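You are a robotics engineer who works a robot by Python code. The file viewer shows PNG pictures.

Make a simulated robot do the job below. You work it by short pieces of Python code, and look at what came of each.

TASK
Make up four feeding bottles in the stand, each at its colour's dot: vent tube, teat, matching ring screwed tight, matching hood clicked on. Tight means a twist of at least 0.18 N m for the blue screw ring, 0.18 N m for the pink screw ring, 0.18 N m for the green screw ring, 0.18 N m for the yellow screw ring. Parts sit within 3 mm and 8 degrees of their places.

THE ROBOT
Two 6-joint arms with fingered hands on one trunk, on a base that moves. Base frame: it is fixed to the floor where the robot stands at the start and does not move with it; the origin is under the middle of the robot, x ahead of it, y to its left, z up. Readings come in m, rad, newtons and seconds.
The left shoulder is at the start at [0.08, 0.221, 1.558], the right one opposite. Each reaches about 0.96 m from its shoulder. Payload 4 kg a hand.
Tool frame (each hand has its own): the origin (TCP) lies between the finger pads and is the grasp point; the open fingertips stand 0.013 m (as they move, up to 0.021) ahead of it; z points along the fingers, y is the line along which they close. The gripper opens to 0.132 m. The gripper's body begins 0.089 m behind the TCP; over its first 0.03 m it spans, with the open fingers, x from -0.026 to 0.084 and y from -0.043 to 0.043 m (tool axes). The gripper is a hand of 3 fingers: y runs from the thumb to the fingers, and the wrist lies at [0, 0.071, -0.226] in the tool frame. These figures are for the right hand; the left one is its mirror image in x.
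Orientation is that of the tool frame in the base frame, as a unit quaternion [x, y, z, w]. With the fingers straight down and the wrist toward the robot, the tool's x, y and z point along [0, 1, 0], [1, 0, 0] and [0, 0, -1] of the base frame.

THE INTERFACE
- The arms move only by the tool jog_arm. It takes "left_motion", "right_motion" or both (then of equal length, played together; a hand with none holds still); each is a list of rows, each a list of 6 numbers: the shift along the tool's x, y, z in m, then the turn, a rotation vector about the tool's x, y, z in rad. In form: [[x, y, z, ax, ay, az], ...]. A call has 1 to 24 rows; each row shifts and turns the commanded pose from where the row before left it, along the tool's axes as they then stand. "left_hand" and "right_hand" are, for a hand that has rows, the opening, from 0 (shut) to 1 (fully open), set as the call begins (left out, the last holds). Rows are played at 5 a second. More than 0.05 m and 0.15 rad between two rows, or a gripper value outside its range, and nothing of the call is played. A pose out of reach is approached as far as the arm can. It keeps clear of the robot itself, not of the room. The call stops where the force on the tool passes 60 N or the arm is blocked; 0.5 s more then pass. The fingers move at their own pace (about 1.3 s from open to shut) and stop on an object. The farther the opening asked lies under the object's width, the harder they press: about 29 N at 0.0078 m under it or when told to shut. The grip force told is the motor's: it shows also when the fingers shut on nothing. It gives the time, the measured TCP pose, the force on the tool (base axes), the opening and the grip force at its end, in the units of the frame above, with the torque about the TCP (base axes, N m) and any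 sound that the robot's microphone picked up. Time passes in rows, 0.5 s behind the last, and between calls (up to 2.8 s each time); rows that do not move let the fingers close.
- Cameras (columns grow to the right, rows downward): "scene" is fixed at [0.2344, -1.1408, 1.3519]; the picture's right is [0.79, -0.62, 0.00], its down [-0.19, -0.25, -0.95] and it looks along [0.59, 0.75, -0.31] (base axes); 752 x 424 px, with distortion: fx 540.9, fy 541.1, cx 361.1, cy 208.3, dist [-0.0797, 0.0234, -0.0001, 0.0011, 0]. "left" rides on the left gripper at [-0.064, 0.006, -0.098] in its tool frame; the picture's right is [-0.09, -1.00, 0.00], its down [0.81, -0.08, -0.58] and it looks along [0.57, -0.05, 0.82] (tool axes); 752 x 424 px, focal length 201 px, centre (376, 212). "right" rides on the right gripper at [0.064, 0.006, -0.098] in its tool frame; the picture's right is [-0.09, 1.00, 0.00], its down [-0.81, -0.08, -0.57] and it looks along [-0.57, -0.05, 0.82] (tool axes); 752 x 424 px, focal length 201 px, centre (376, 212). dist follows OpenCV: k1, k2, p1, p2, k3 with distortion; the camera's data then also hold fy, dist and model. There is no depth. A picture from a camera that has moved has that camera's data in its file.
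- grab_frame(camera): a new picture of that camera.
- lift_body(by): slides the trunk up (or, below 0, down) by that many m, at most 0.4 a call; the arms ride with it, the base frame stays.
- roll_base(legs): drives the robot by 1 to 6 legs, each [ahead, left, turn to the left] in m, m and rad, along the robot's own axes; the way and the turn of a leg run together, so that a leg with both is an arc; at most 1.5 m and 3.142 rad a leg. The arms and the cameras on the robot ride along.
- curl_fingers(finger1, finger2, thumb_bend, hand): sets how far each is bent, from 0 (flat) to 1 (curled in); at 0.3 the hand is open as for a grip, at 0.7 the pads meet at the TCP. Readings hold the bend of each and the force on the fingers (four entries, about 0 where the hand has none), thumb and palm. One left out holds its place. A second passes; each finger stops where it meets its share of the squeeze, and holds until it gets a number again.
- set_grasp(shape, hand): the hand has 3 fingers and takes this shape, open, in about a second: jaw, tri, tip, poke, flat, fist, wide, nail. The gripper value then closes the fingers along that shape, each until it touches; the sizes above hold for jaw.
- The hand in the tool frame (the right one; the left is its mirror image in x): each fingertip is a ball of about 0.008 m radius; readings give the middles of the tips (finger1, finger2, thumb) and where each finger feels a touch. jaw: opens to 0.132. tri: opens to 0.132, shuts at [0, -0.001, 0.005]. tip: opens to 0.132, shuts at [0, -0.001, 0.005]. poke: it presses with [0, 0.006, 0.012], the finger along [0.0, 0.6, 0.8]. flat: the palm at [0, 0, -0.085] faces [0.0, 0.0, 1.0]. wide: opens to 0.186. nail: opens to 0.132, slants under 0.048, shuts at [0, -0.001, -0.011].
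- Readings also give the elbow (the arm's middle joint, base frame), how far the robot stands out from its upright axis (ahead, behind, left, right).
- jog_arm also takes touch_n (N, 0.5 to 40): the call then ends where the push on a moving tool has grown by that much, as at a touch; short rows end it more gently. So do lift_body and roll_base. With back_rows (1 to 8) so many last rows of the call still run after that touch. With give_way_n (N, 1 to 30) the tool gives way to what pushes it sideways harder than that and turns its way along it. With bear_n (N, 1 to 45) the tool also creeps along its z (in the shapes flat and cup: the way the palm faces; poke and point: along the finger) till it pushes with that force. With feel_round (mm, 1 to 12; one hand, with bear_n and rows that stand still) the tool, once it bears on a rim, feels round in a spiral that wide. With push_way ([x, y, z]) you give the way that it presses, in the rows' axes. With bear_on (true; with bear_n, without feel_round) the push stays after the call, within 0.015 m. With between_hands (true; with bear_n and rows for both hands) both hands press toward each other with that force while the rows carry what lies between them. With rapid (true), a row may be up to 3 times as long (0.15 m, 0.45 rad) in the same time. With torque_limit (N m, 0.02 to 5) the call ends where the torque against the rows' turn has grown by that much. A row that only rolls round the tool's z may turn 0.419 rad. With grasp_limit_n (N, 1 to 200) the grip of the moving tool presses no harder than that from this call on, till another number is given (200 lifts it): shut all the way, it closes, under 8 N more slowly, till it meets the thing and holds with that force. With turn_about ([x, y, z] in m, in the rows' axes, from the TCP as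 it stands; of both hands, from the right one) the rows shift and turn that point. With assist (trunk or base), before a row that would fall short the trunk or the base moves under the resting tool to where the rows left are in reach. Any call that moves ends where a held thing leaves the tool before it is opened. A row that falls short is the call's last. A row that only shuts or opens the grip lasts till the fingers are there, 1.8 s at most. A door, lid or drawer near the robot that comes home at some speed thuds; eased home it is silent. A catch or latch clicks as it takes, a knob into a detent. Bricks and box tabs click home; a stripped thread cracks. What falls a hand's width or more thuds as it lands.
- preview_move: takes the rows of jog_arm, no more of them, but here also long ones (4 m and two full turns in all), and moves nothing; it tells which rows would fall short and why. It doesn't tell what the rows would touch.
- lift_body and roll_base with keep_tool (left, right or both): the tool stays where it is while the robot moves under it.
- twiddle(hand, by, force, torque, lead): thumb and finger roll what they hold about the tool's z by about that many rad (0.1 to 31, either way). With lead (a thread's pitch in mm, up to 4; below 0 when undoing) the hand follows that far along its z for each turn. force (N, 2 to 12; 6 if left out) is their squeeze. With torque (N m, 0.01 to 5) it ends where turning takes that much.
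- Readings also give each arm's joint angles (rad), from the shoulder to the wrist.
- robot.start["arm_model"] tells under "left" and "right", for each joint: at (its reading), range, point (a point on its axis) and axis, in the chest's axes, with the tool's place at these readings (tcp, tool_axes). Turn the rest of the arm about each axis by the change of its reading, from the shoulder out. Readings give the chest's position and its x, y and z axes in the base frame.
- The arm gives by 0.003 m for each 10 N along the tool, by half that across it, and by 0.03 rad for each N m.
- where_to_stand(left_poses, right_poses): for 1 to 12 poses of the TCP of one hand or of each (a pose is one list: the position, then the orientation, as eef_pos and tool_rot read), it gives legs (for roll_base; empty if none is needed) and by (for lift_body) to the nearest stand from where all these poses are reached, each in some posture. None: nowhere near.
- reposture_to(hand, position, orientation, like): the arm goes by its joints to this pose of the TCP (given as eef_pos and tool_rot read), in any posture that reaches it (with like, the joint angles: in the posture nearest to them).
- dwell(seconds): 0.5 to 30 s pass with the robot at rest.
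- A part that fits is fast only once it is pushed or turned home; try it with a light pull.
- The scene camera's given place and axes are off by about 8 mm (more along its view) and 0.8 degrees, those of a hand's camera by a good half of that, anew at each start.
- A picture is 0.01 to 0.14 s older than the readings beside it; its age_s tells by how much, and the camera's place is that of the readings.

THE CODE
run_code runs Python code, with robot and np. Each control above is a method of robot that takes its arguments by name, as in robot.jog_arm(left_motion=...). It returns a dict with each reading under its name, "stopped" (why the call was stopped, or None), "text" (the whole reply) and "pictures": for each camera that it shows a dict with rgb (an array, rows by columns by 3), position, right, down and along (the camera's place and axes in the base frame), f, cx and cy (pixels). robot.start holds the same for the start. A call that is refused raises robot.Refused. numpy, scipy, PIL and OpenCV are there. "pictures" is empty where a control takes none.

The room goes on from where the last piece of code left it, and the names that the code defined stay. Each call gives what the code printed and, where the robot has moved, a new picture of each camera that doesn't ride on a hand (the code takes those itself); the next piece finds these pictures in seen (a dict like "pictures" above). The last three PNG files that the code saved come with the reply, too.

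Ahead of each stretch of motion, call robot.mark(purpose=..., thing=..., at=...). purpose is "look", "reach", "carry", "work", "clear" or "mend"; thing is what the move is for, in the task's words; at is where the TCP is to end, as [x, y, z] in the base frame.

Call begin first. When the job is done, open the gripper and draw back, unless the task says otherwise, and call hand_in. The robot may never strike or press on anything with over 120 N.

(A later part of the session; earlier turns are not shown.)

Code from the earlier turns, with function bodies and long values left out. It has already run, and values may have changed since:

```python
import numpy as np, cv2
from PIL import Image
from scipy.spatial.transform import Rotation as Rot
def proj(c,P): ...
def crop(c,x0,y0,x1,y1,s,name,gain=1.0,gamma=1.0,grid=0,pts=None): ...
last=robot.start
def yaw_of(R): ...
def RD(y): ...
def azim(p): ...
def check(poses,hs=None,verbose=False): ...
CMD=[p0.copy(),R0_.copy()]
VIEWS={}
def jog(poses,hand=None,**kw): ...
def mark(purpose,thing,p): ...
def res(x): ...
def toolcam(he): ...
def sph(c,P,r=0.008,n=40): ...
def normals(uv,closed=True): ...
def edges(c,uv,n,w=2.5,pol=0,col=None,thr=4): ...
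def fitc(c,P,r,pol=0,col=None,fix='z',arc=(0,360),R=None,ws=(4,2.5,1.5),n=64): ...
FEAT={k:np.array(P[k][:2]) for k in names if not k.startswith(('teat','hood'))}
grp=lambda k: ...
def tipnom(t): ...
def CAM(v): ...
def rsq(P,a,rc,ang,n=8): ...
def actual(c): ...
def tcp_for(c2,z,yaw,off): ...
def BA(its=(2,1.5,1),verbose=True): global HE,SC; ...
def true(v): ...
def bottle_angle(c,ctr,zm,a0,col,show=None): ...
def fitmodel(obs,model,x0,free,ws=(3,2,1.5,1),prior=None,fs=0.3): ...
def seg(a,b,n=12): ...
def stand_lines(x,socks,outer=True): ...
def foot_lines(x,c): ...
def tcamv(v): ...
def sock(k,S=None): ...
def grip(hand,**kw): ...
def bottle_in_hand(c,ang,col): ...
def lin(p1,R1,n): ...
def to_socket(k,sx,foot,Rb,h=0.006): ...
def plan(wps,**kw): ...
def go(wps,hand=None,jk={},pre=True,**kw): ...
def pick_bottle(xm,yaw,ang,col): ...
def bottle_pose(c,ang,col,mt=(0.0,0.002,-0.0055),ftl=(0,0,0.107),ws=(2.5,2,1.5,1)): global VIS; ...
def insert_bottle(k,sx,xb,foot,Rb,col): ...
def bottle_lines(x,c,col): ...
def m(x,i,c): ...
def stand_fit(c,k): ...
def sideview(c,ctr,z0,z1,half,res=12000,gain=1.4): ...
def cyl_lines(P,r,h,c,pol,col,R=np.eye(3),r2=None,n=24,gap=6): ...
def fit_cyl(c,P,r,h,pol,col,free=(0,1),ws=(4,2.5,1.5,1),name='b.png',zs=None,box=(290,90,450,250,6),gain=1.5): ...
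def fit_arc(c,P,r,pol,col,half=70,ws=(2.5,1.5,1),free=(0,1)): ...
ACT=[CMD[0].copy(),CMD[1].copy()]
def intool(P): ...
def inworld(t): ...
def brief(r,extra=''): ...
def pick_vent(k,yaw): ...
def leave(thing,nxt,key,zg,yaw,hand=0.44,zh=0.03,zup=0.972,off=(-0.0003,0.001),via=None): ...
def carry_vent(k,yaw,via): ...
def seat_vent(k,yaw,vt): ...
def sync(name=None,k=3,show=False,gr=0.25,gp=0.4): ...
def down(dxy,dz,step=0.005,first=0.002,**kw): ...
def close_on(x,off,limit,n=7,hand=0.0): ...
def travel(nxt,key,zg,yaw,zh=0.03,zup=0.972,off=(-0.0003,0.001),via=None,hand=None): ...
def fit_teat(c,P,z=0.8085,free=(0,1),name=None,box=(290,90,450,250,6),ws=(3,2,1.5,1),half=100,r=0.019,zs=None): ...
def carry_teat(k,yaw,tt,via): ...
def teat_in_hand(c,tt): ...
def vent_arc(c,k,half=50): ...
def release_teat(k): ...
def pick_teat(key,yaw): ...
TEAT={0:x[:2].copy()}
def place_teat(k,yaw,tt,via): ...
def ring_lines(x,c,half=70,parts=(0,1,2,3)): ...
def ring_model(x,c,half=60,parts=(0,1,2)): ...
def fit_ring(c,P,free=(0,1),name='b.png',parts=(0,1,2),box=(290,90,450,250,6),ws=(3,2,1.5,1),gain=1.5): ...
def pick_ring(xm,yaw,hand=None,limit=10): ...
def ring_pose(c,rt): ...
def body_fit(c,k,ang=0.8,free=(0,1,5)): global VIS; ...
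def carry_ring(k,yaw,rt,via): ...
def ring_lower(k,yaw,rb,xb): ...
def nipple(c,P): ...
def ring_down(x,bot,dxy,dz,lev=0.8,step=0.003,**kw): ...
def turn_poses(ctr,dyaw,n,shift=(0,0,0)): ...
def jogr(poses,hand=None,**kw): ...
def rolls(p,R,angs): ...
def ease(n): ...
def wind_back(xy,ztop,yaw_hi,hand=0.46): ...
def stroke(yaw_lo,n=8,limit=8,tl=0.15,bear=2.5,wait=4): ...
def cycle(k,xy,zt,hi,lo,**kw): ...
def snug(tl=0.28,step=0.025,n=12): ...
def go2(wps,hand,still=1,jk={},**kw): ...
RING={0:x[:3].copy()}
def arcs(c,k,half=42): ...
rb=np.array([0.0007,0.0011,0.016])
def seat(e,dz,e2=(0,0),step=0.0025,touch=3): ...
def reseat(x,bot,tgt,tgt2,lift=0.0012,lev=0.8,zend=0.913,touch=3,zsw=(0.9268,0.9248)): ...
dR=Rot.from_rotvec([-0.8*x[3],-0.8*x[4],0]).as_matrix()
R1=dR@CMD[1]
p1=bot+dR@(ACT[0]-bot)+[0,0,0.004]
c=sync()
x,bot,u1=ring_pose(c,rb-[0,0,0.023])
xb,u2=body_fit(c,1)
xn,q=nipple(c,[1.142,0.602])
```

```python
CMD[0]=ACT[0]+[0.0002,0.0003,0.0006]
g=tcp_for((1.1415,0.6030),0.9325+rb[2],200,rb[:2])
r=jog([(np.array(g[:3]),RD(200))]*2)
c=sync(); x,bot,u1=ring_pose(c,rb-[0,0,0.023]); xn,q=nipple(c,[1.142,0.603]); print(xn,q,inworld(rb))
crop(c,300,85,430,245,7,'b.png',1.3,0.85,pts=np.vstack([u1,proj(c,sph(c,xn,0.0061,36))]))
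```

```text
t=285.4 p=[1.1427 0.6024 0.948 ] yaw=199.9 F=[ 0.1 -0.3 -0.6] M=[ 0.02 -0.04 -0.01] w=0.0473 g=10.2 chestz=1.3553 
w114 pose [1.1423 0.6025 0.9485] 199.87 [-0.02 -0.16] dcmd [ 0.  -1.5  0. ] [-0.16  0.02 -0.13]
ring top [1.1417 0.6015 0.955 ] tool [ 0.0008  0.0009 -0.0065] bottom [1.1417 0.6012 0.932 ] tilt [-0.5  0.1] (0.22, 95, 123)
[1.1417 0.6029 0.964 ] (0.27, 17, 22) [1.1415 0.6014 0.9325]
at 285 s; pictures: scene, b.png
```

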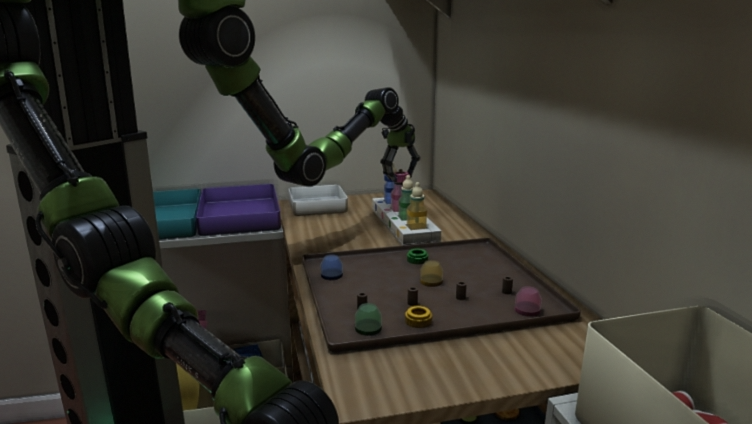

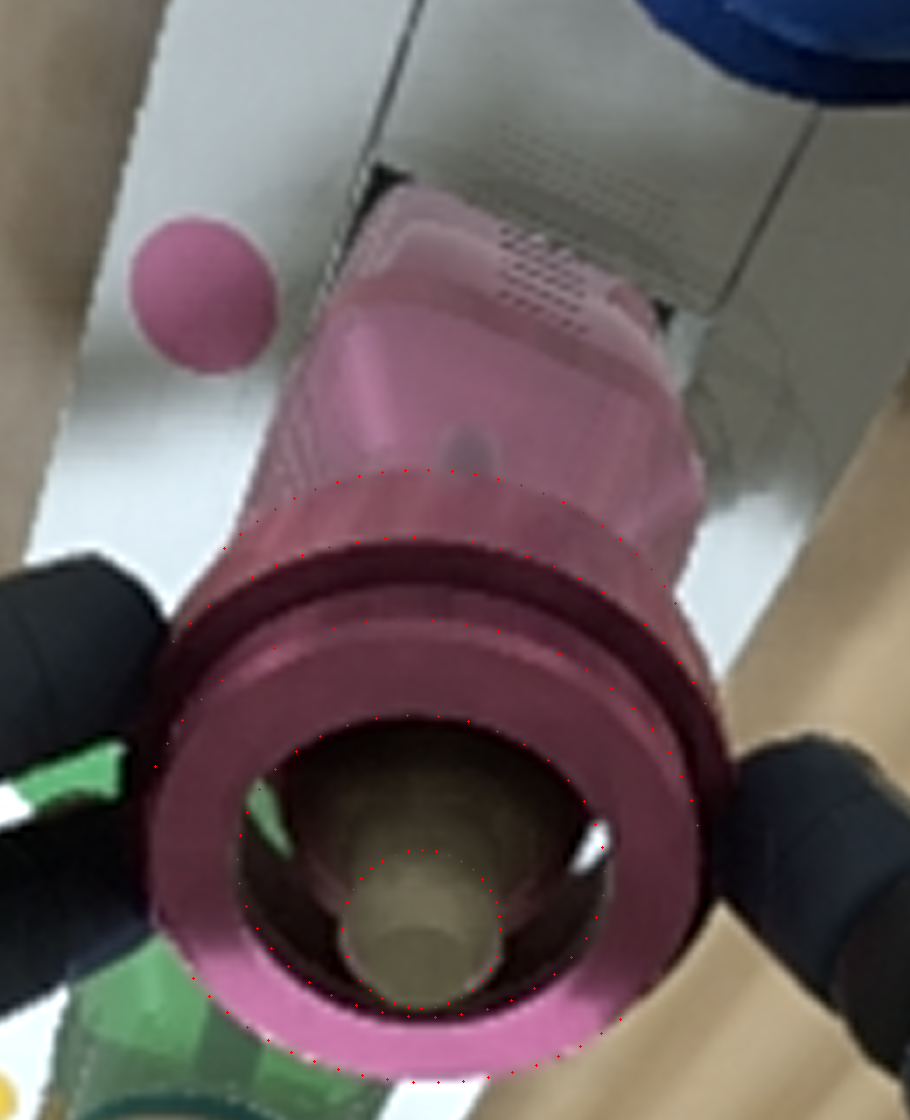

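```python
CMD[0]=ACT[0].copy()
r=reseat(x,bot,(1.1417,0.6024),(1.1414,0.6033),lift=0,lev=0)
c=sync(); x,bot,u1=ring_pose(c,rb-[0,0,0.023]); xb,u2=body_fit(c,1); print(inworld(rb))
crop(c,300,85,430,245,7,'b.png',1.3,0.85,pts=np.vstack([u1,u2]))
```

```text
t=287.1 p=[1.1425 0.6052 0.9455] yaw=199.9 F=[ 0.2 -0.2  1.5] M=[ 0.01  0.03 -0.01] w=0.0473 g=9.6 chestz=1.3553 
   | stopped in row 6 (left hand): the force on the tool changed by as much as was asked; the commanded pose now lies on the row's line, as far along as the tool got
w115 pose [1.1423 0.605  0.9457] 199.84 [-0.05 -0.18] dcmd [ 0.3  0.5 16.2] [-0.14  0.05 -0.13]
ring top [1.1418 0.6042 0.9525] tool [ 0.0007  0.0008 -0.0068] bottom [1.1418 0.6039 0.9295] tilt [-0.8  0. ] (0.18, 102, 124)
bottle by its band [1.1416 0.6037] 0.9 (0.3, 26, 35)
[1.1415 0.604  0.9297]
at 287 s; pictures: scene, b.png
```

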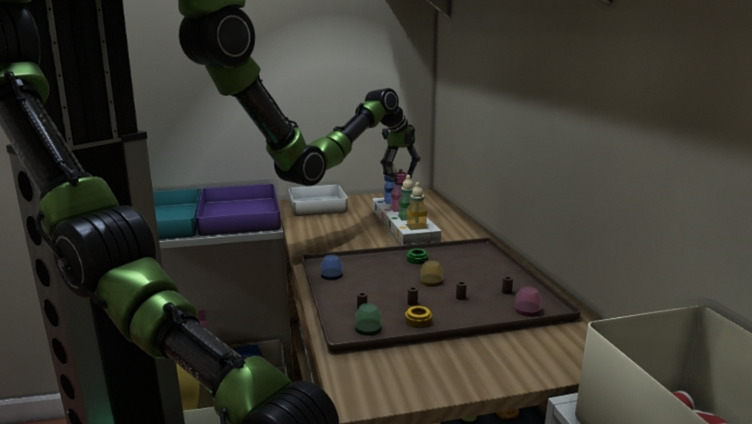

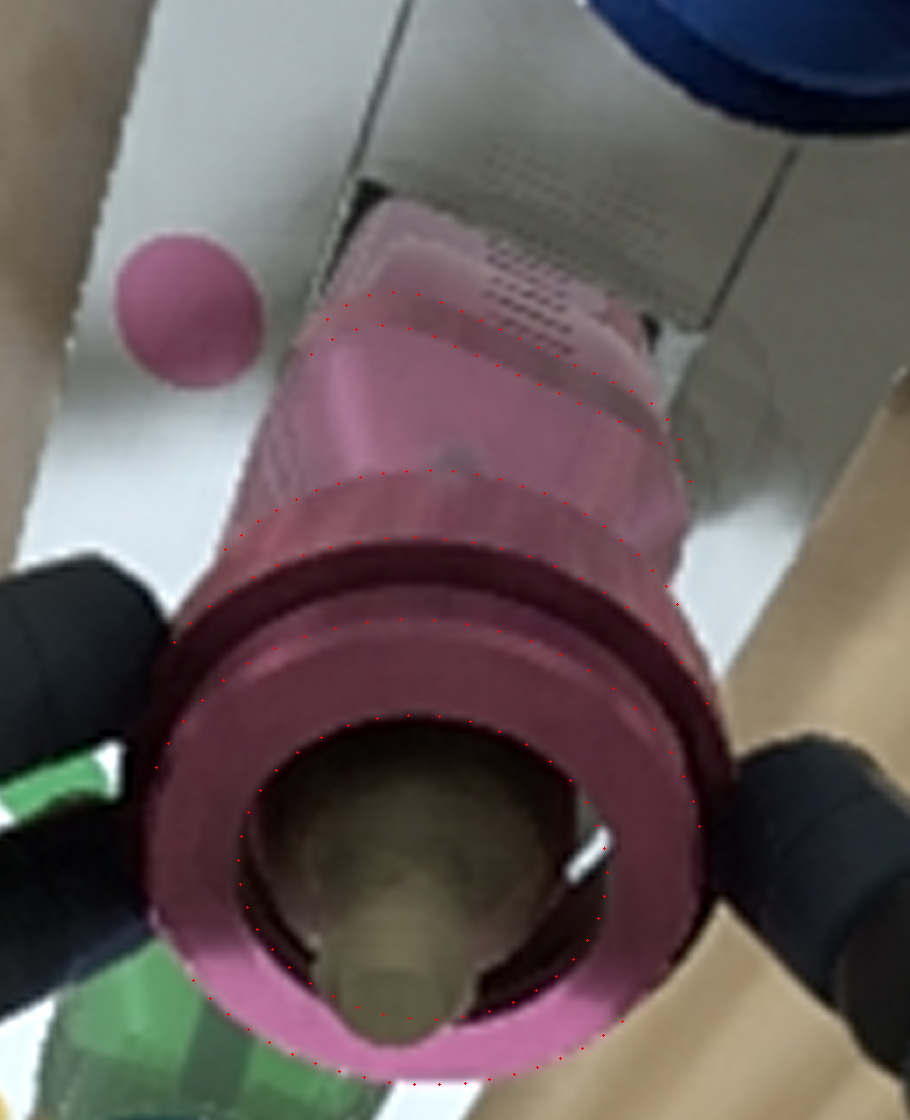

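```python
def look_teat(k,rb,P=None):
    c=sync(); x,bot,u1=ring_pose(c,rb-[0,0,0.023]); xn,q=nipple(c,TEAT[k] if P is None else P); b=inworld(rb); e=xn[:2]-b[:2]
    print('nipple',xn,q,'ring bottom',b,'teat-ring mm',(e*1000).round(2),'in tool',(ACT[1].T@np.r_[e,0]*1000).round(2))
    crop(c,300,85,430,245,7,'b.png',1.3,0.85,pts=np.vstack([u1,proj(c,sph(c,xn,0.0061,36))])); return x,bot,e
def nudge(steps,**kw):
    p=CMD[0].copy(); ps=[]
    for d in steps: p=p+np.array(d); ps.append((p.copy(),CMD[1].copy()))
    return jog(ps,**kw)
r=nudge([(0,0,0.003),(-0.0008,-0.0012,0)])
x,bot,e=look_teat(1,rb,[1.1417,0.6029])
```

```text
t=288.0 p=[1.1437 0.6023 0.9501] yaw=199.9 F=[-0.9  0.3 -0.1] M=[-0.05 -0.02 -0.01] w=0.0473 g=10.1 chestz=1.3553 
w116 pose [1.1436 0.6028 0.9497] 199.86 [ 0.01 -0.11] dcmd [ 2.2 -0.8  1. ] [-0.03 -0.03 -0.07]
ring top [1.1431 0.6018 0.9564] tool [ 0.0008  0.0008 -0.0066] bottom [1.143  0.6017 0.9334] tilt [-0.3  0.2] (0.21, 96, 120)
nipple [1.1427 0.6031 0.964 ] (0.26, 15, 21) ring bottom [1.1428 0.6017 0.9337] teat-ring mm [-0.07  1.42] in tool [-1.36 -0.42 -0.  ]
at 288 s; pictures: scene, b.png
```

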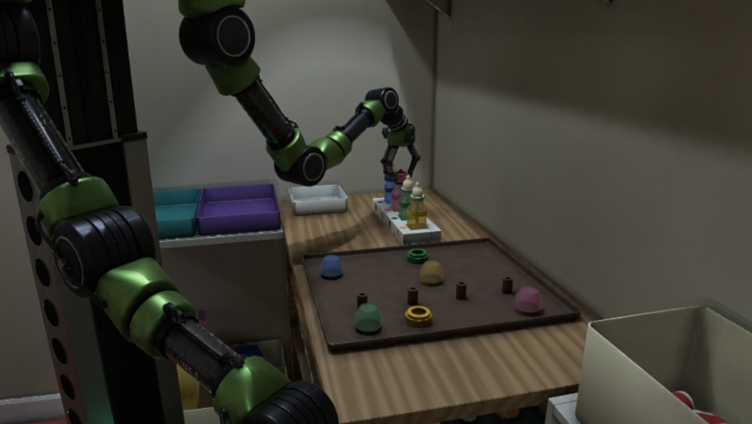

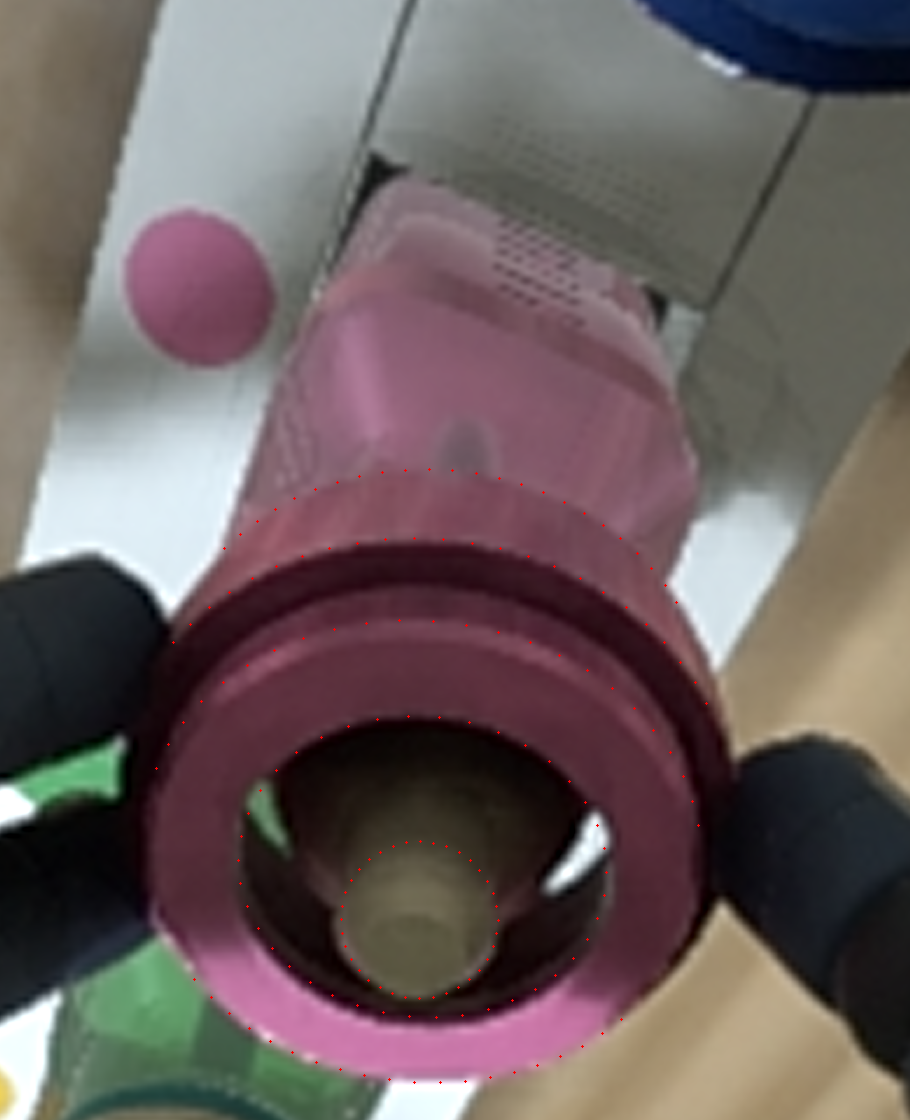

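```python
CMD[0]=ACT[0].copy()
r=nudge([(-0.0003,0.0007,-0.001),(0,0,-0.0012)])
x,bot,e=look_teat(1,rb,[1.1417,0.6029])
```

```text
t=288.5 p=[1.1417 0.6021 0.9474] yaw=199.9 F=[ 0.9  0.7 -0.9] M=[ 0.    0.02 -0.03] w=0.0473 g=10.2 chestz=1.3553 
w117 pose [1.1417 0.6021 0.9468] 199.84 [-0.01 -0.18] dcmd [-1.6 -1.4 -0.7] [-0.09 -0.   -0.07]
ring top [1.1412 0.601  0.9534] tool [ 0.0008  0.0008 -0.0066] bottom [1.1412 0.6009 0.9304] tilt [-0.4  0.2] (0.19, 98, 120)
nipple [1.1408 0.6024 0.964 ] (0.33, 10, 17) ring bottom [1.1409 0.601  0.9308] teat-ring mm [-0.16  1.41] in tool [-1.38 -0.33 -0.  ]
at 289 s; pictures: scene, b.png
```

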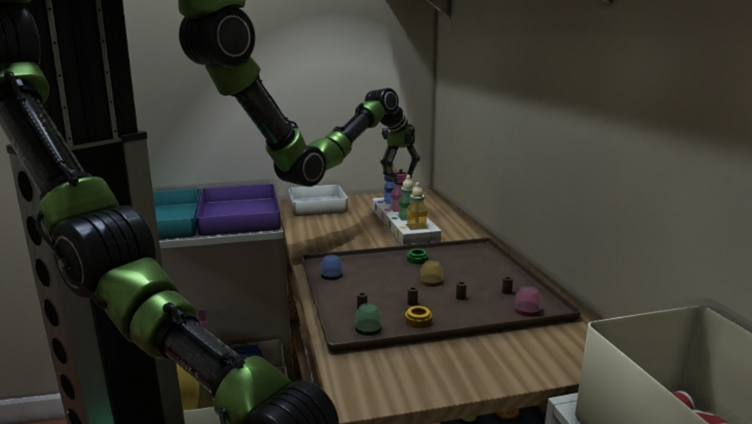

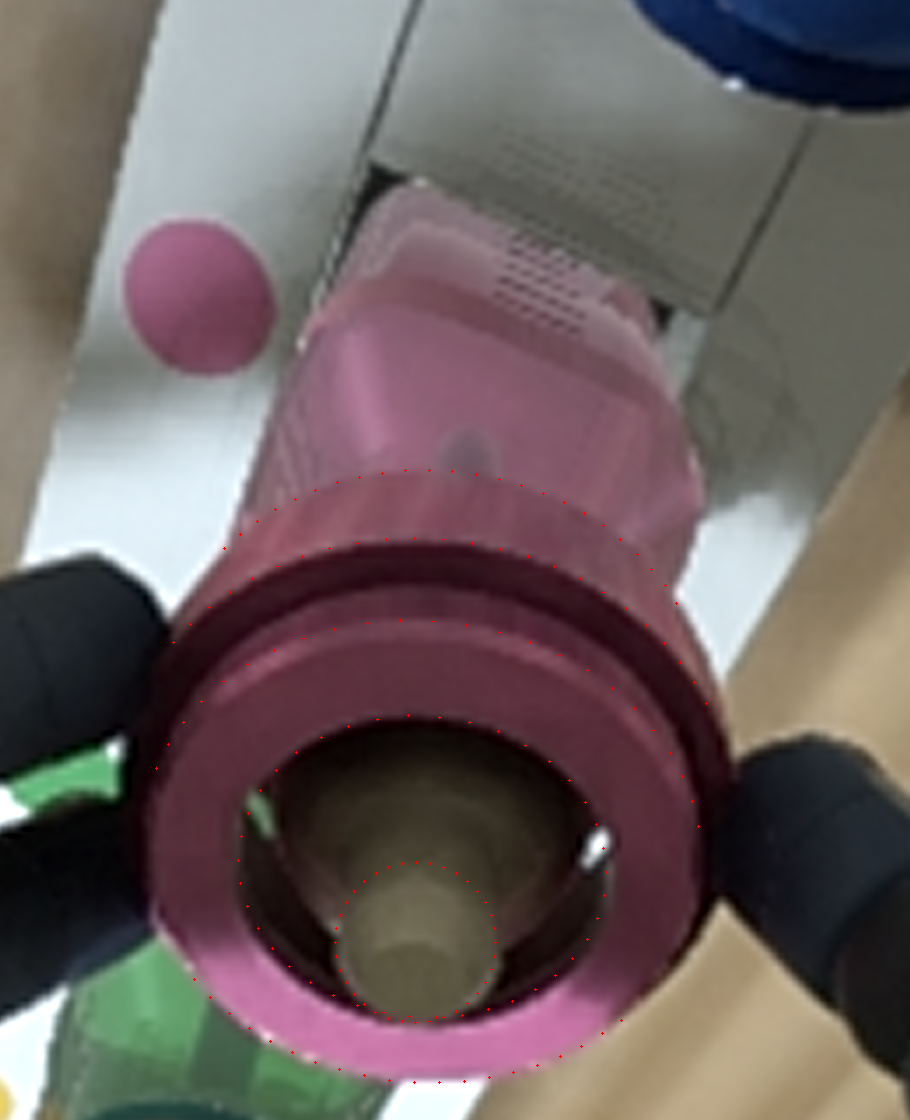

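```python
r=nudge([(0,0.0004,0),(0,0,-0.0017),(0,0,-0.0017),(0,0,-0.0016),(0,0,0),(0,0,0)])
x,bot,e=look_teat(1,rb,[1.1412,0.6029]); print(last['left_wrist_force'])
```

```text
t=289.9 p=[1.1411 0.603  0.9421] yaw=199.9 F=[ 0.4 -0.1 -0.5] M=[ 0.01 -0.    0.01] w=0.0473 g=9.7 chestz=1.3553 
w118 pose [1.1414 0.6029 0.9418] 199.9 [ 0.02 -0.17] dcmd [-1.2 -0.4 -0.4] [-0.06 -0.03  0.01]
ring top [1.1409 0.6018 0.9483] tool [ 0.0009  0.0008 -0.0065] bottom [1.1409 0.6017 0.9253] tilt [-0.4  0.2] (0.19, 91, 116)
nipple [1.1415 0.6007 0.964 ] (0.38, 6, 11) ring bottom [1.1406 0.6018 0.9259] teat-ring mm [ 0.9  -1.15] in tool [ 1.39 -0.46  0.  ]
[0.3, -0.2, -0.5]
at 290 s; pictures: scene, b.png
```

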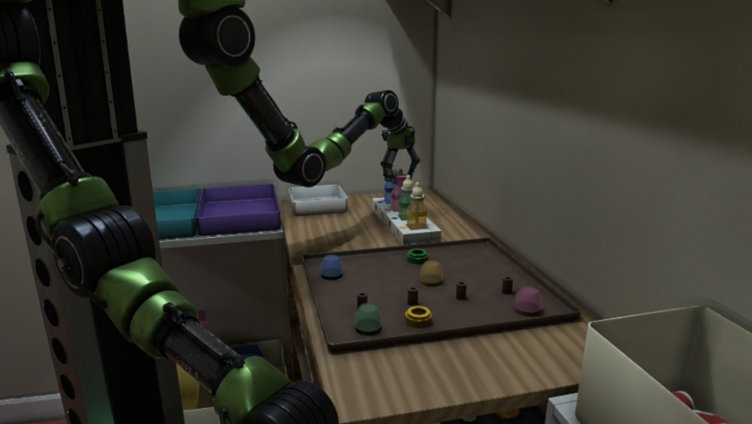

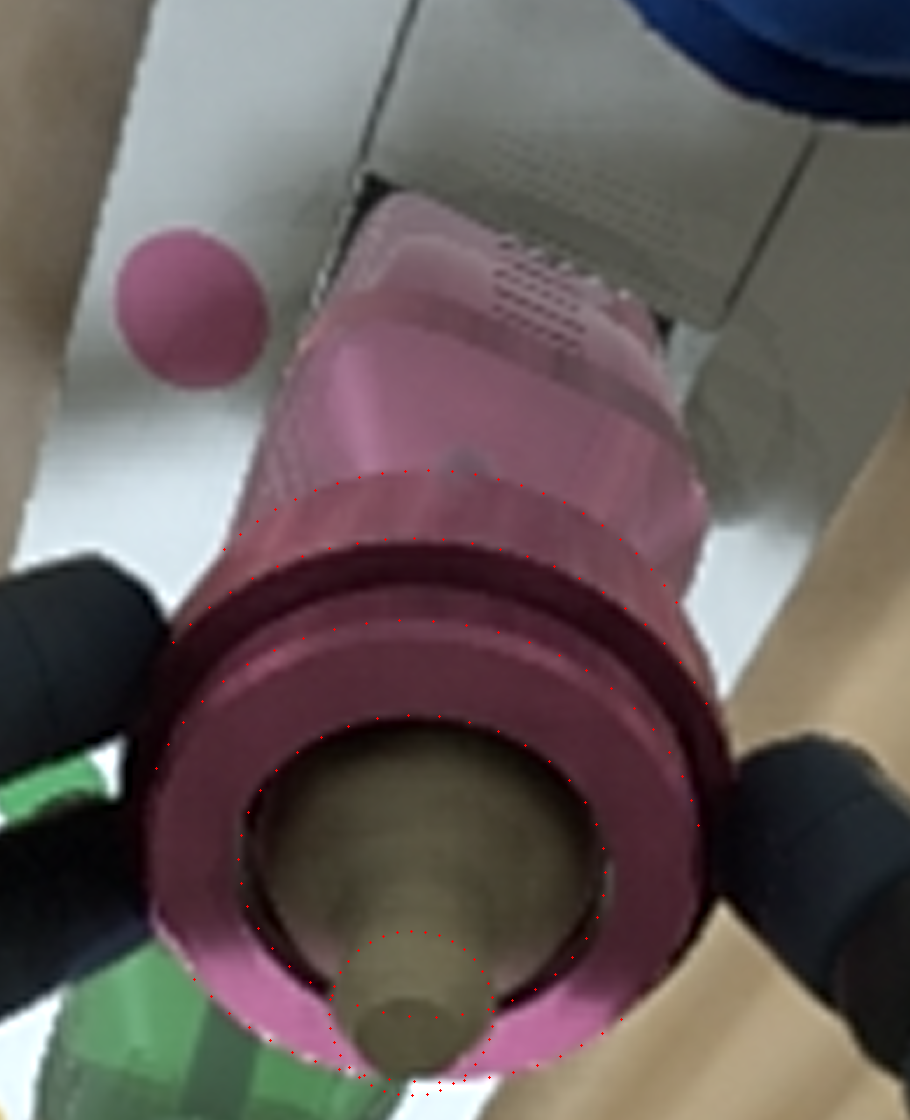

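```python
mark('carry','pink screw ring onto its bottle',(1.1420,0.6048,0.933))
r=nudge([(-0.0003,0.0015,0),(0,0,-0.0005)]+[(0,0,-0.002)]*6,touch_n=3)
c=sync(); x,bot,u1=ring_pose(c,rb-[0,0,0.023]); xb,u2=body_fit(c,1); print(inworld(rb))
crop(c,300,85,430,245,7,'b.png',1.3,0.85,pts=np.vstack([u1,u2]))
```

```text
t=292.1 p=[1.1412 0.6062 0.9338] yaw=199.9 F=[-0.7 -0.4  1.4] M=[-0.03  0.03 -0.03] w=0.0473 g=10.2 chestz=1.3553 
   | stopped in row 8 (left hand): the force on the tool changed by as much as was asked; the commanded pose now lies on the row's line, as far along as the tool got
w119 pose [1.1411 0.606  0.9338] 199.89 [-0.06 -0.22] dcmd [-0.8  1.3  4.2] [-0.1   0.06 -0.01]
ring top [1.1406 0.6049 0.9404] tool [ 0.0009  0.0008 -0.0067] bottom [1.1404 0.6047 0.9174] tilt [-0.3  0.5] (0.21, 97, 114)
bottle by its band [1.1415 0.6045] 1.5 (0.23, 28, 33)
[1.1402 0.6049 0.9178]
at 292 s; pictures: scene, b.png
```

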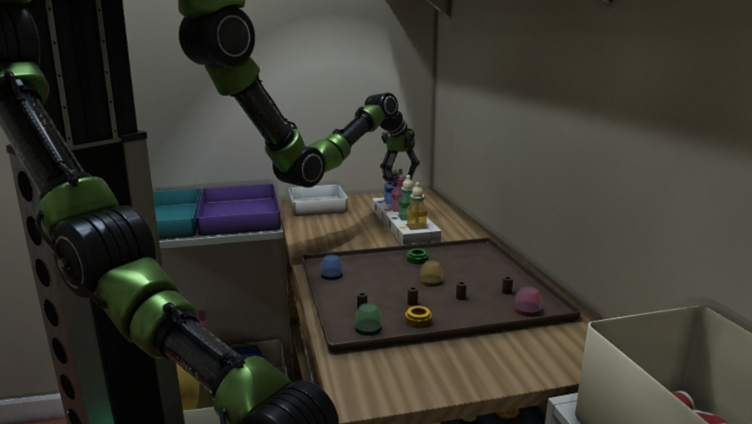

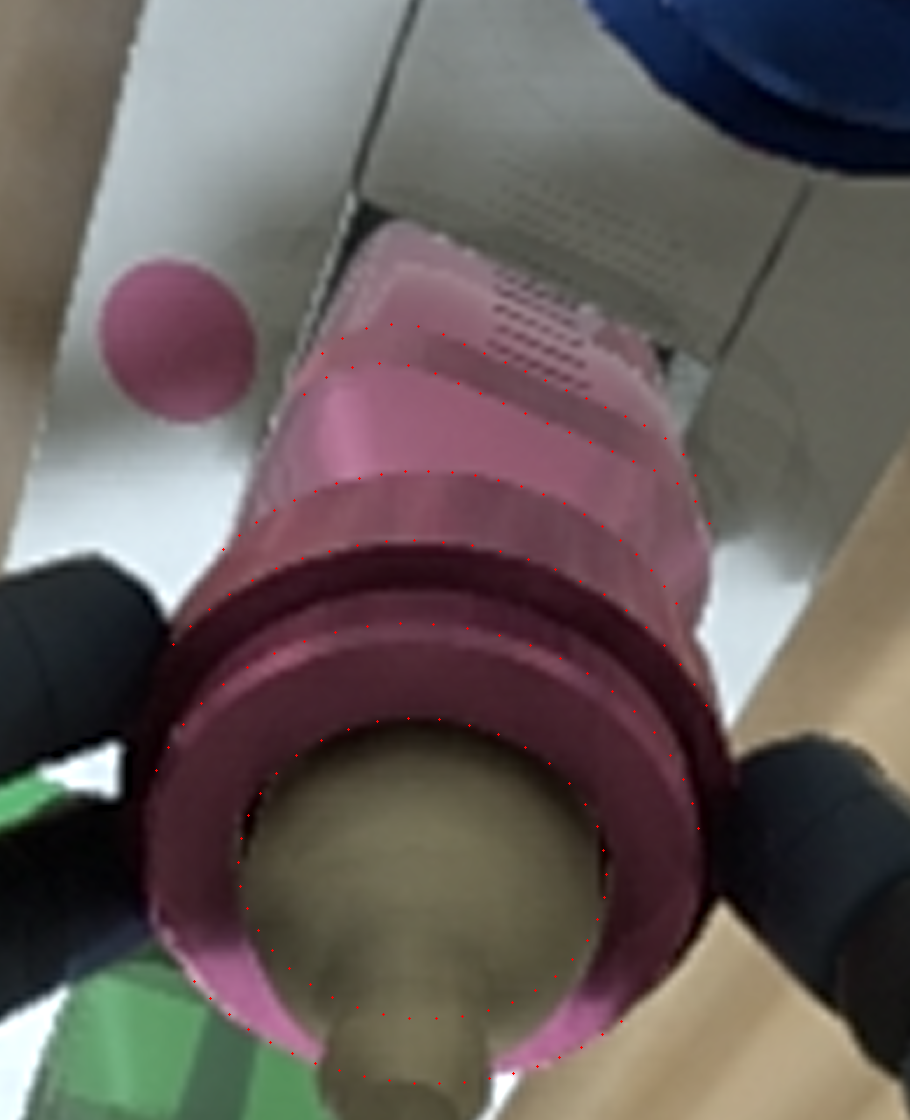

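```python
mark('work','screw the pink ring tight',(1.1415,0.6046,0.925))
CMD[0][:2]=[1.1417,0.6054]
print([ (y,check([(np.array([1.1412,0.6046,0.93]),RD(y))])['margin']) for y in (204,203,202,119)])
p,R=CMD[0].copy(),CMD[1].copy()
r=jogr(rolls(p,R,np.radians(yaw_of(R)%360-120)*ease(8)),bear_n=3,torque_limit=0.15)
c=sync(show=True); x,bot,u1=ring_pose(c,np.array([0.0007,0.0008,-0.007]))
crop(c,280,70,450,260,6,'b.png',1.3,0.85,pts=u1)
```

```text
[(204, np.float64(0.061)), (203, np.float64(0.079)), (202, np.float64(0.098)), (119, np.float64(0.101))]
t=294.3 p=[1.1417 0.604  0.9315] yaw=119.9 F=[-0.2 -1.3  3. ] M=[-0.05 -0.03 -0.01] w=0.0476 g=9.5 chestz=1.3553 
w120 pose [1.1418 0.6045 0.9317] 119.88 [0.23 0.  ] dcmd [ 0.1 -0.9 -2.1] [ 0.15 -0.25 -0.12]
ring top [1.1406 0.6047 0.9388] tool [ 0.0009  0.0008 -0.0071] bottom [1.1408 0.6047 0.9158] tilt [-0.2 -0.3] (0.24, 81, 114)
at 294 s; pictures: scene, a.png, b.png
```

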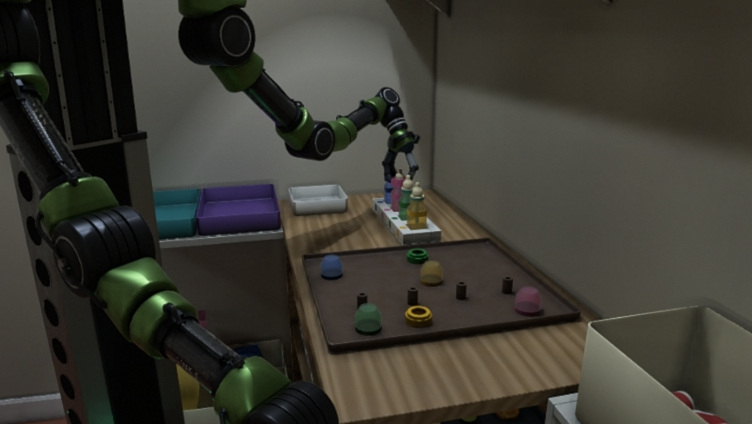

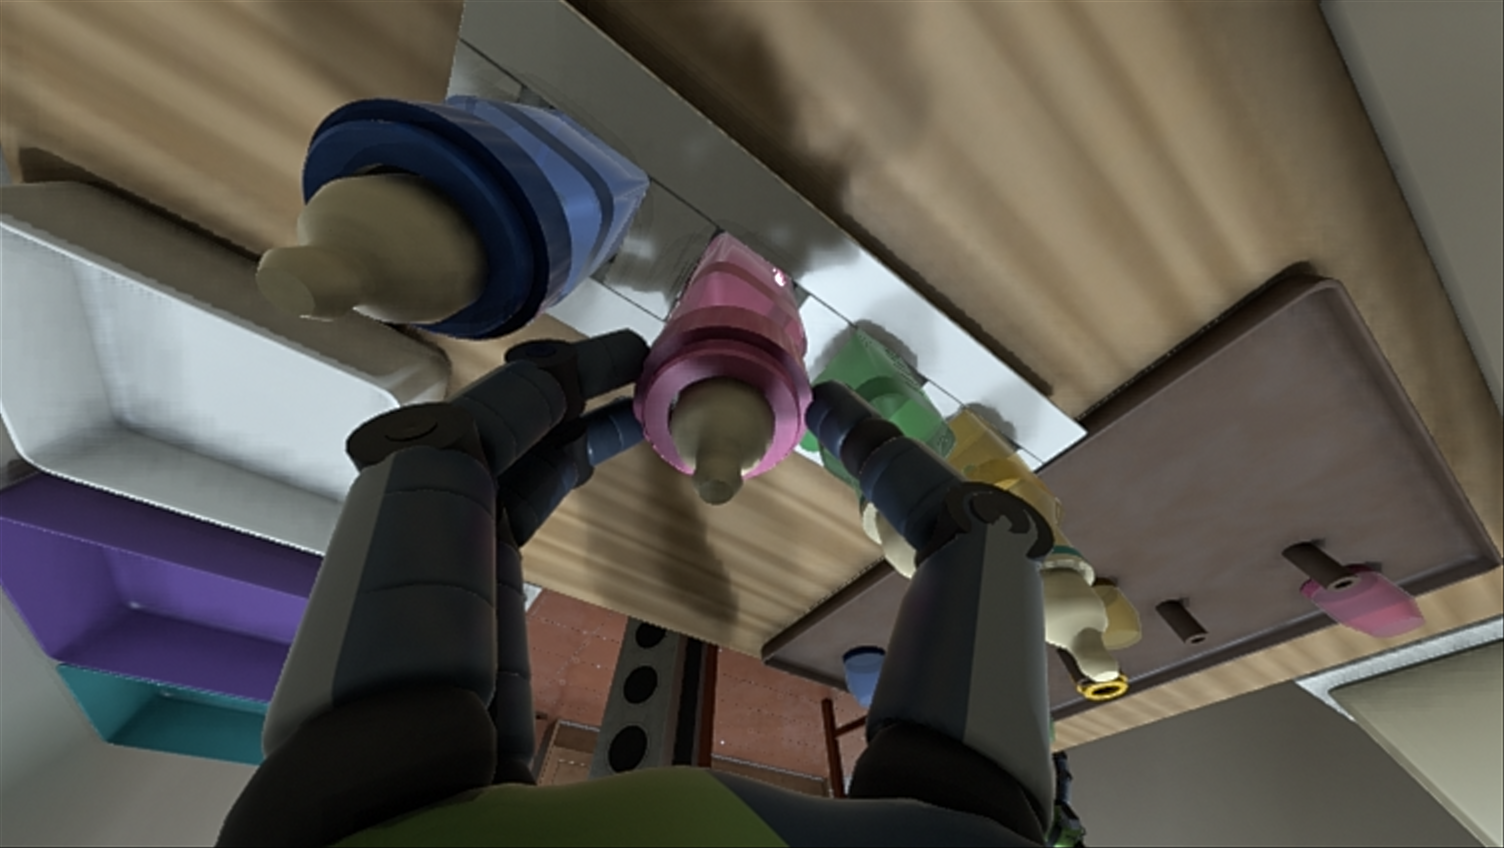

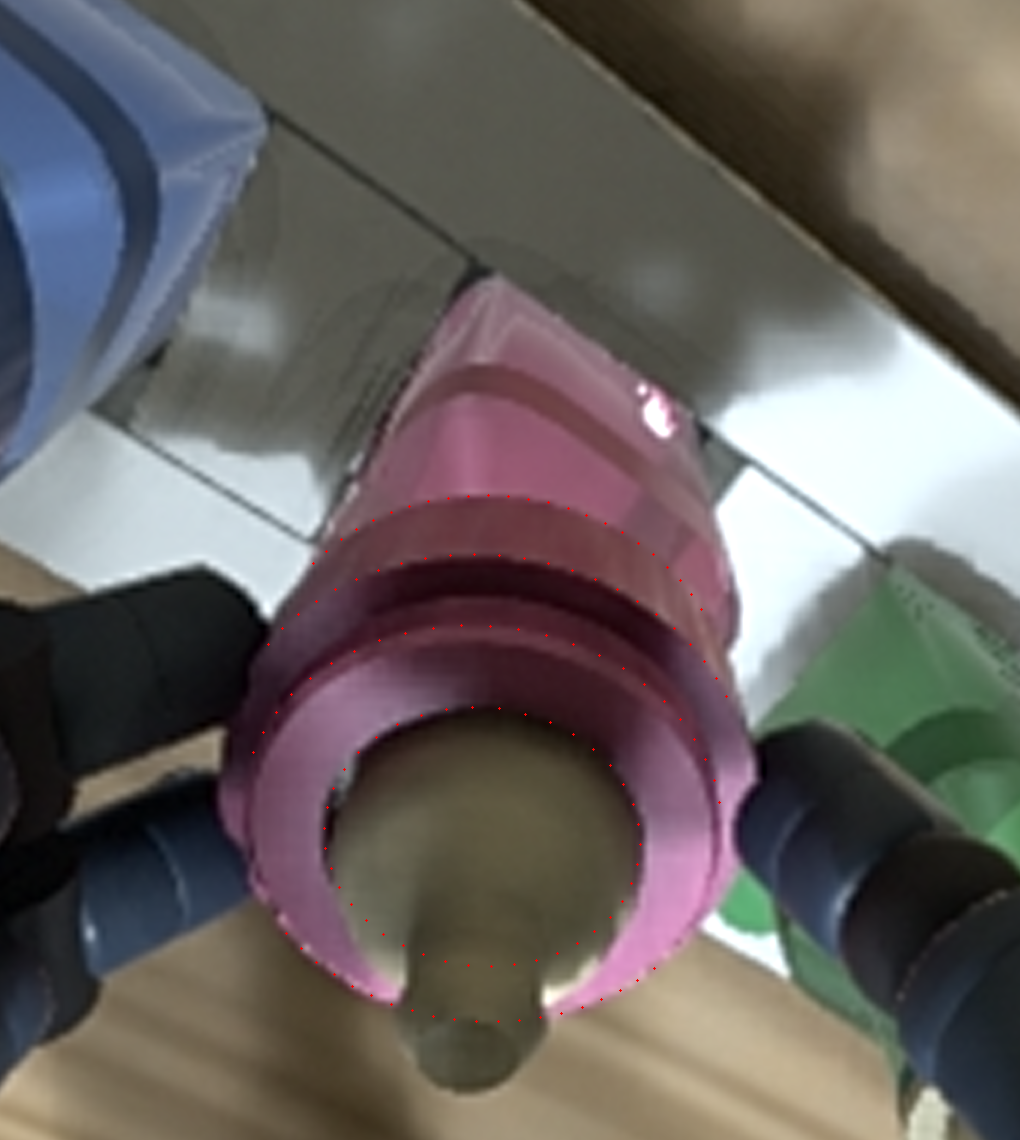

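```python
def cycle(k,xy,zt,hi,lo,**kw):
    CMD[0][2]=ACT[0][2]-0.0004
    wind_back(xy,zt,hi)
    r=stroke(lo,**kw); c=sync(gp=0.25); x,bot,u1=ring_pose(c,intool([*ACT[0][:2],zt-0.001]))
    crop(c,280,70,450,260,6,'b.png',1.3,0.85,pts=u1); return r,x
zt=0.939
for i in range(5):
    r,x=cycle(1,(1.1413,0.6046),zt,203,120,n=7); zt=0.5*(x[2]+zt-0.00093)
    if r['stopped'] or abs(r['left_wrist_torque'][2])>0.11: break
```

```text
t=297.1 p=[1.1402 0.6055 0.9322] yaw=203.3 F=[ 0.2  0.3 -0.6] M=[0.04 0.01 0.  ] w=0.0602 g=0.0 chestz=1.3553 
t=301.1 p=[1.1413 0.6035 0.9293] yaw=120.1 F=[ 0.9 -0.8  3.4] M=[-0.07 -0.03  0.03] w=0.0472 g=8.3 chestz=1.3581 
w121 pose [1.1414 0.6038 0.9297] 119.99 [ 0.18 -0.02] dcmd [ 0.1 -0.8 -1.3] [-0.02 -0.18 -0.01]
ring top [1.1409 0.6048 0.9382] tool [-0.      0.0011 -0.0085] bottom [1.1409 0.6045 0.9152] tilt [-0.7 -0.1] (0.22, 84, 111)
t=303.9 p=[1.1409 0.6059 0.9304] yaw=203.6 F=[-0.2  0.5 -0.4] M=[-0.02 -0.03  0.  ] w=0.0598 g=0.1 chestz=1.3581 
t=307.9 p=[1.1416 0.6053 0.9289] yaw=120.0 F=[-0.2  0.   2. ] M=[-0.06  0.03  0.02] w=0.0468 g=7.4 chestz=1.3581 
w122 pose [1.142  0.6052 0.9291] 119.9 [0.03 0.01] dcmd [ 0.7  0.6 -1. ] [ 0.01 -0.03 -0.1 ]
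ring top [1.1415 0.6055 0.9378] tool [ 0.0003  0.0006 -0.0087] bottom [1.1414 0.6054 0.9148] tilt [-0.3  0.1] (0.21, 87, 109)
t=310.8 p=[1.1412 0.6055 0.9295] yaw=203.2 F=[-0.1  0.7 -0.4] M=[-0.02 -0.01 -0.01] w=0.0606 g=0.1 chestz=1.3581 
t=314.8 p=[1.1405 0.6049 0.9289] yaw=120.1 F=[ 0.5 -1.1  1.6] M=[-0.03 -0.04  0.02] w=0.0472 g=7.6 chestz=1.3569 
w123 pose [1.1409 0.6045 0.9289] 120.09 [ 0.1  -0.16] dcmd [-0.4 -0.1 -0.7] [-0.16 -0.1   0.09]
ring top [1.1398 0.6049 0.9373] tool [ 0.0007  0.0009 -0.0085] bottom [1.14   0.6049 0.9143] tilt [ 0.  -0.3] (0.26, 84, 106)
t=317.6 p=[1.1402 0.6059 0.93  ] yaw=203.1 F=[-0.3 -0.  -1. ] M=[-0.03 -0.01  0.03] w=0.06 g=0.1 chestz=1.3569 
t=321.4 p=[1.1403 0.6048 0.9281] yaw=119.9 F=[ 0.5 -1.3  2.1] M=[-0.05 -0.05  0.04] w=0.0472 g=7.5 chestz=1.3569 
w124 pose [1.1407 0.605  0.9279] 119.87 [0.17 0.02] dcmd [-0.6  0.4 -1. ] [ 0.02 -0.17 -0.13]
ring top [1.1406 0.6055 0.9361] tool [-0.0002  0.0005 -0.0082] bottom [1.139  0.6043 0.9132] tilt [-3.   4.2] (0.34, 63, 96)
t=324.2 p=[1.1387 0.6063 0.9283] yaw=203.1 F=[-0.7  0.   0.2] M=[-0.02  0.04 -0.01] w=0.0601 g=0.2 chestz=1.3569 
t=328.0 p=[1.14   0.6054 0.9267] yaw=120.0 F=[ 1.2 -0.9  2.1] M=[-0.   -0.02  0.06] w=0.0474 g=7.8 chestz=1.3569 
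w125 pose [1.14   0.605  0.9259] 119.92 [0.01 0.01] dcmd [-1.3  0.4 -2.2] [ 0.01 -0.01 -0.08]
ring top [1.1386 0.605  0.9348] tool [ 0.0012  0.0007 -0.0089] bottom [1.1391 0.6049 0.9118] tilt [-0.4 -1.2] (0.21, 82, 104)
at 328 s; pictures: scene, b.png
```

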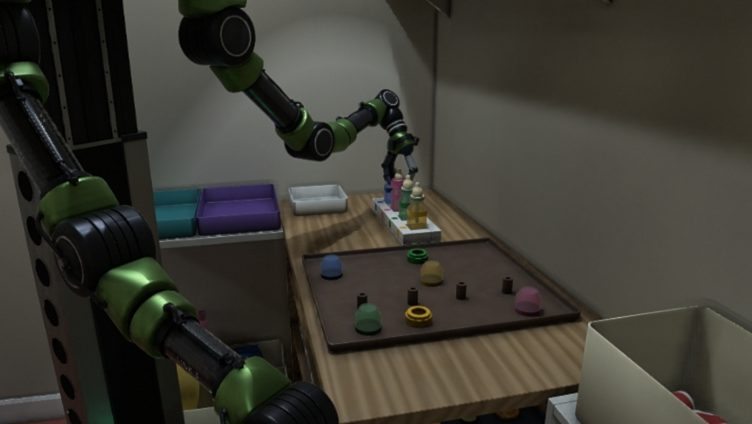

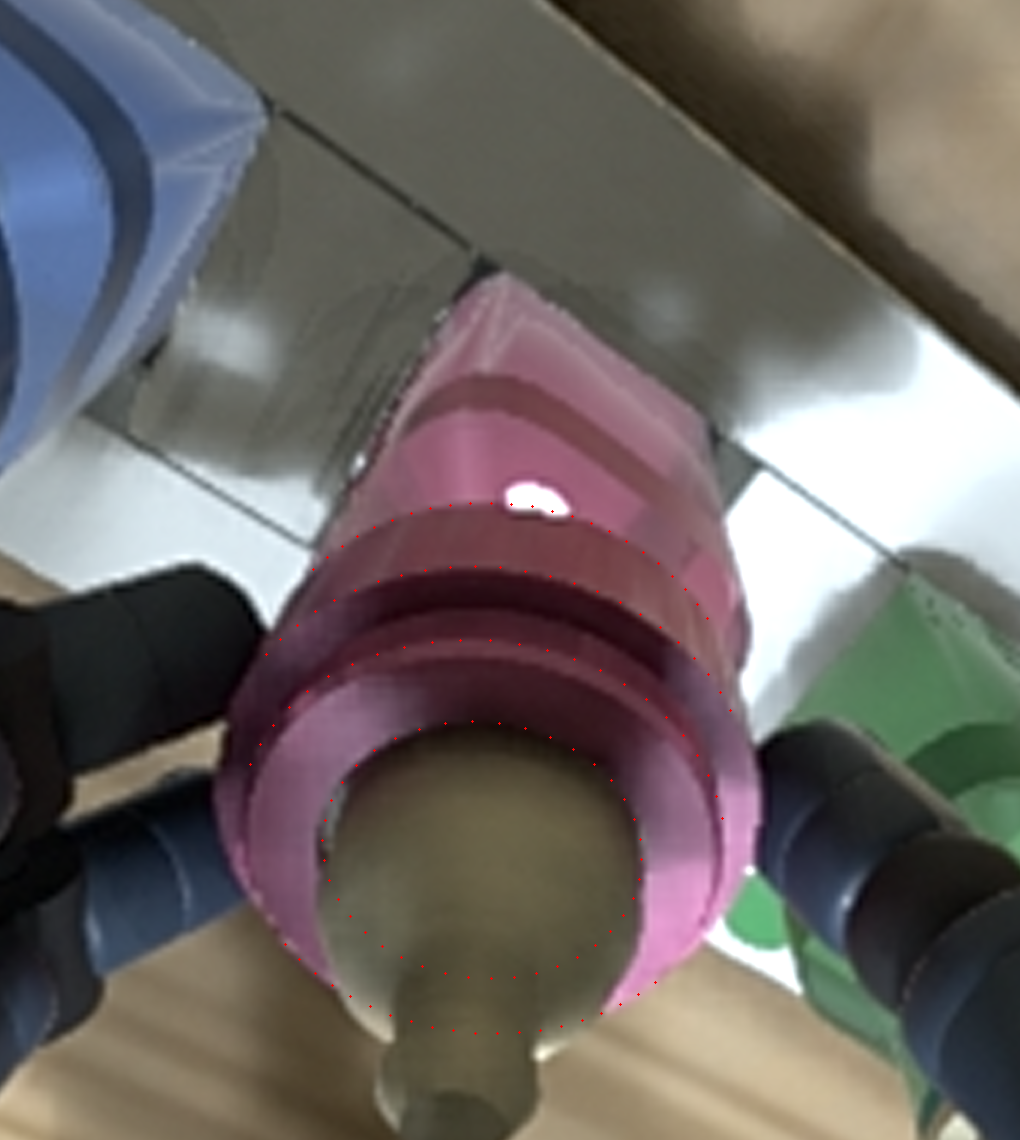

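```python
CMD[0][:2]=ACT[0][:2]
r,x=cycle(1,(1.1413,0.6046),zt,203,120,n=16,limit=12,tl=0.25,bear=2); zt=x[2]; print(r['left_finger forces'],r['left_fingertips'])
```

```text
t=330.9 p=[1.1412 0.6038 0.9273] yaw=203.2 F=[-0.4  0.5  0. ] M=[0.   0.   0.01] w=0.0605 g=0.1 chestz=1.3569 
t=336.5 p=[1.1411 0.6039 0.9249] yaw=128.6 F=[ 0.  -1.4  0.7] M=[-0.05 -0.   -0.03] w=0.0463 g=11.8 chestz=1.3569 
   | stopped in row 20 (left hand): the torque grew by the amount asked; the commanded pose is now the measured one
w126 pose [1.1415 0.6044 0.9255] 128.59 [-0.15  0.22] dcmd [ 0.2 -0.2 -1.5] [0.23 0.14 8.59]
ring top [1.1409 0.6045 0.934 ] tool [ 0.0003  0.0005 -0.0085] bottom [1.1409 0.6046 0.911 ] tilt [0.2 0. ] (0.21, 85, 112)
[7.1, 7.2, 0.0, 0.1, 12.3, 0.1] [[-0.0124, 0.0314, 0.0051], [0.0116, 0.0308, 0.0052], [-0.0004, -0.0312, 0.0041]]
at 337 s; pictures: scene, b.png
```

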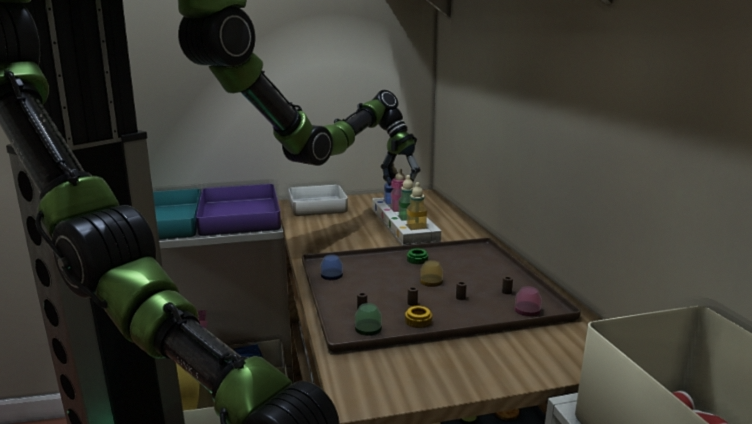

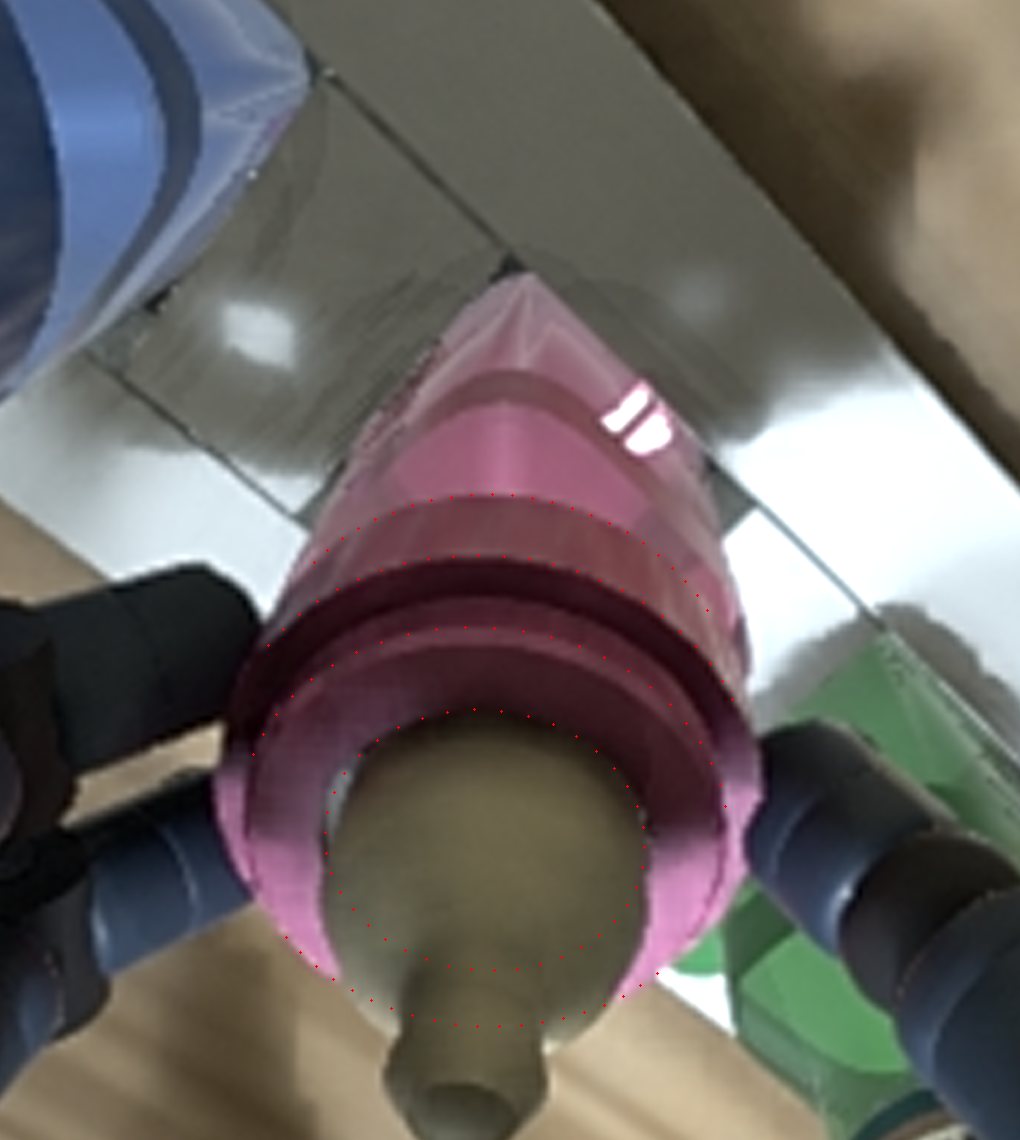

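```python
r=snug(n=8)
c=sync(); x,bot,u1=ring_pose(c,intool(x[:3])); crop(c,280,70,450,260,6,'b.png',1.3,0.85,pts=u1); RING[1]=x[:3].copy()
print(azim(FEAT['ring_green']), [(y,check([(np.array([1.099,0.283,z]),RD(y)) for z in (0.822,0.9,1.0)])['margin']) for y in (120,130,140,150,160,170)])
```

```text
t=337.9 p=[1.1408 0.6034 0.9248] yaw=125.8 F=[-0.2 -1.   0.6] M=[-0.01 -0.02  0.23] w=0.046 g=12.2 chestz=1.3569 
   | stopped in row 4 (left hand): the torque grew by the amount asked; the commanded pose is now the measured one
w127 pose [1.1411 0.6039 0.9248] 125.8 [-0.29  0.17] dcmd [-0.4 -0.5 -0.7] [-0.01  0.1   8.67]
ring top [1.1407 0.6041 0.9337] tool [ 0.0002  0.0004 -0.0088] bottom [1.1407 0.6043 0.9107] tilt [0.4 0. ] (0.24, 87, 109)
(np.float64(3.2907508448359586), np.float64(0.45879409783084607)) [(120, np.float64(0.043)), (130, np.float64(0.117)), (140, np.float64(0.182)), (150, np.float64(0.237)), (160, np.float64(0.188)), (170, np.float64(0.049))]
at 338 s; pictures: scene, b.png
```

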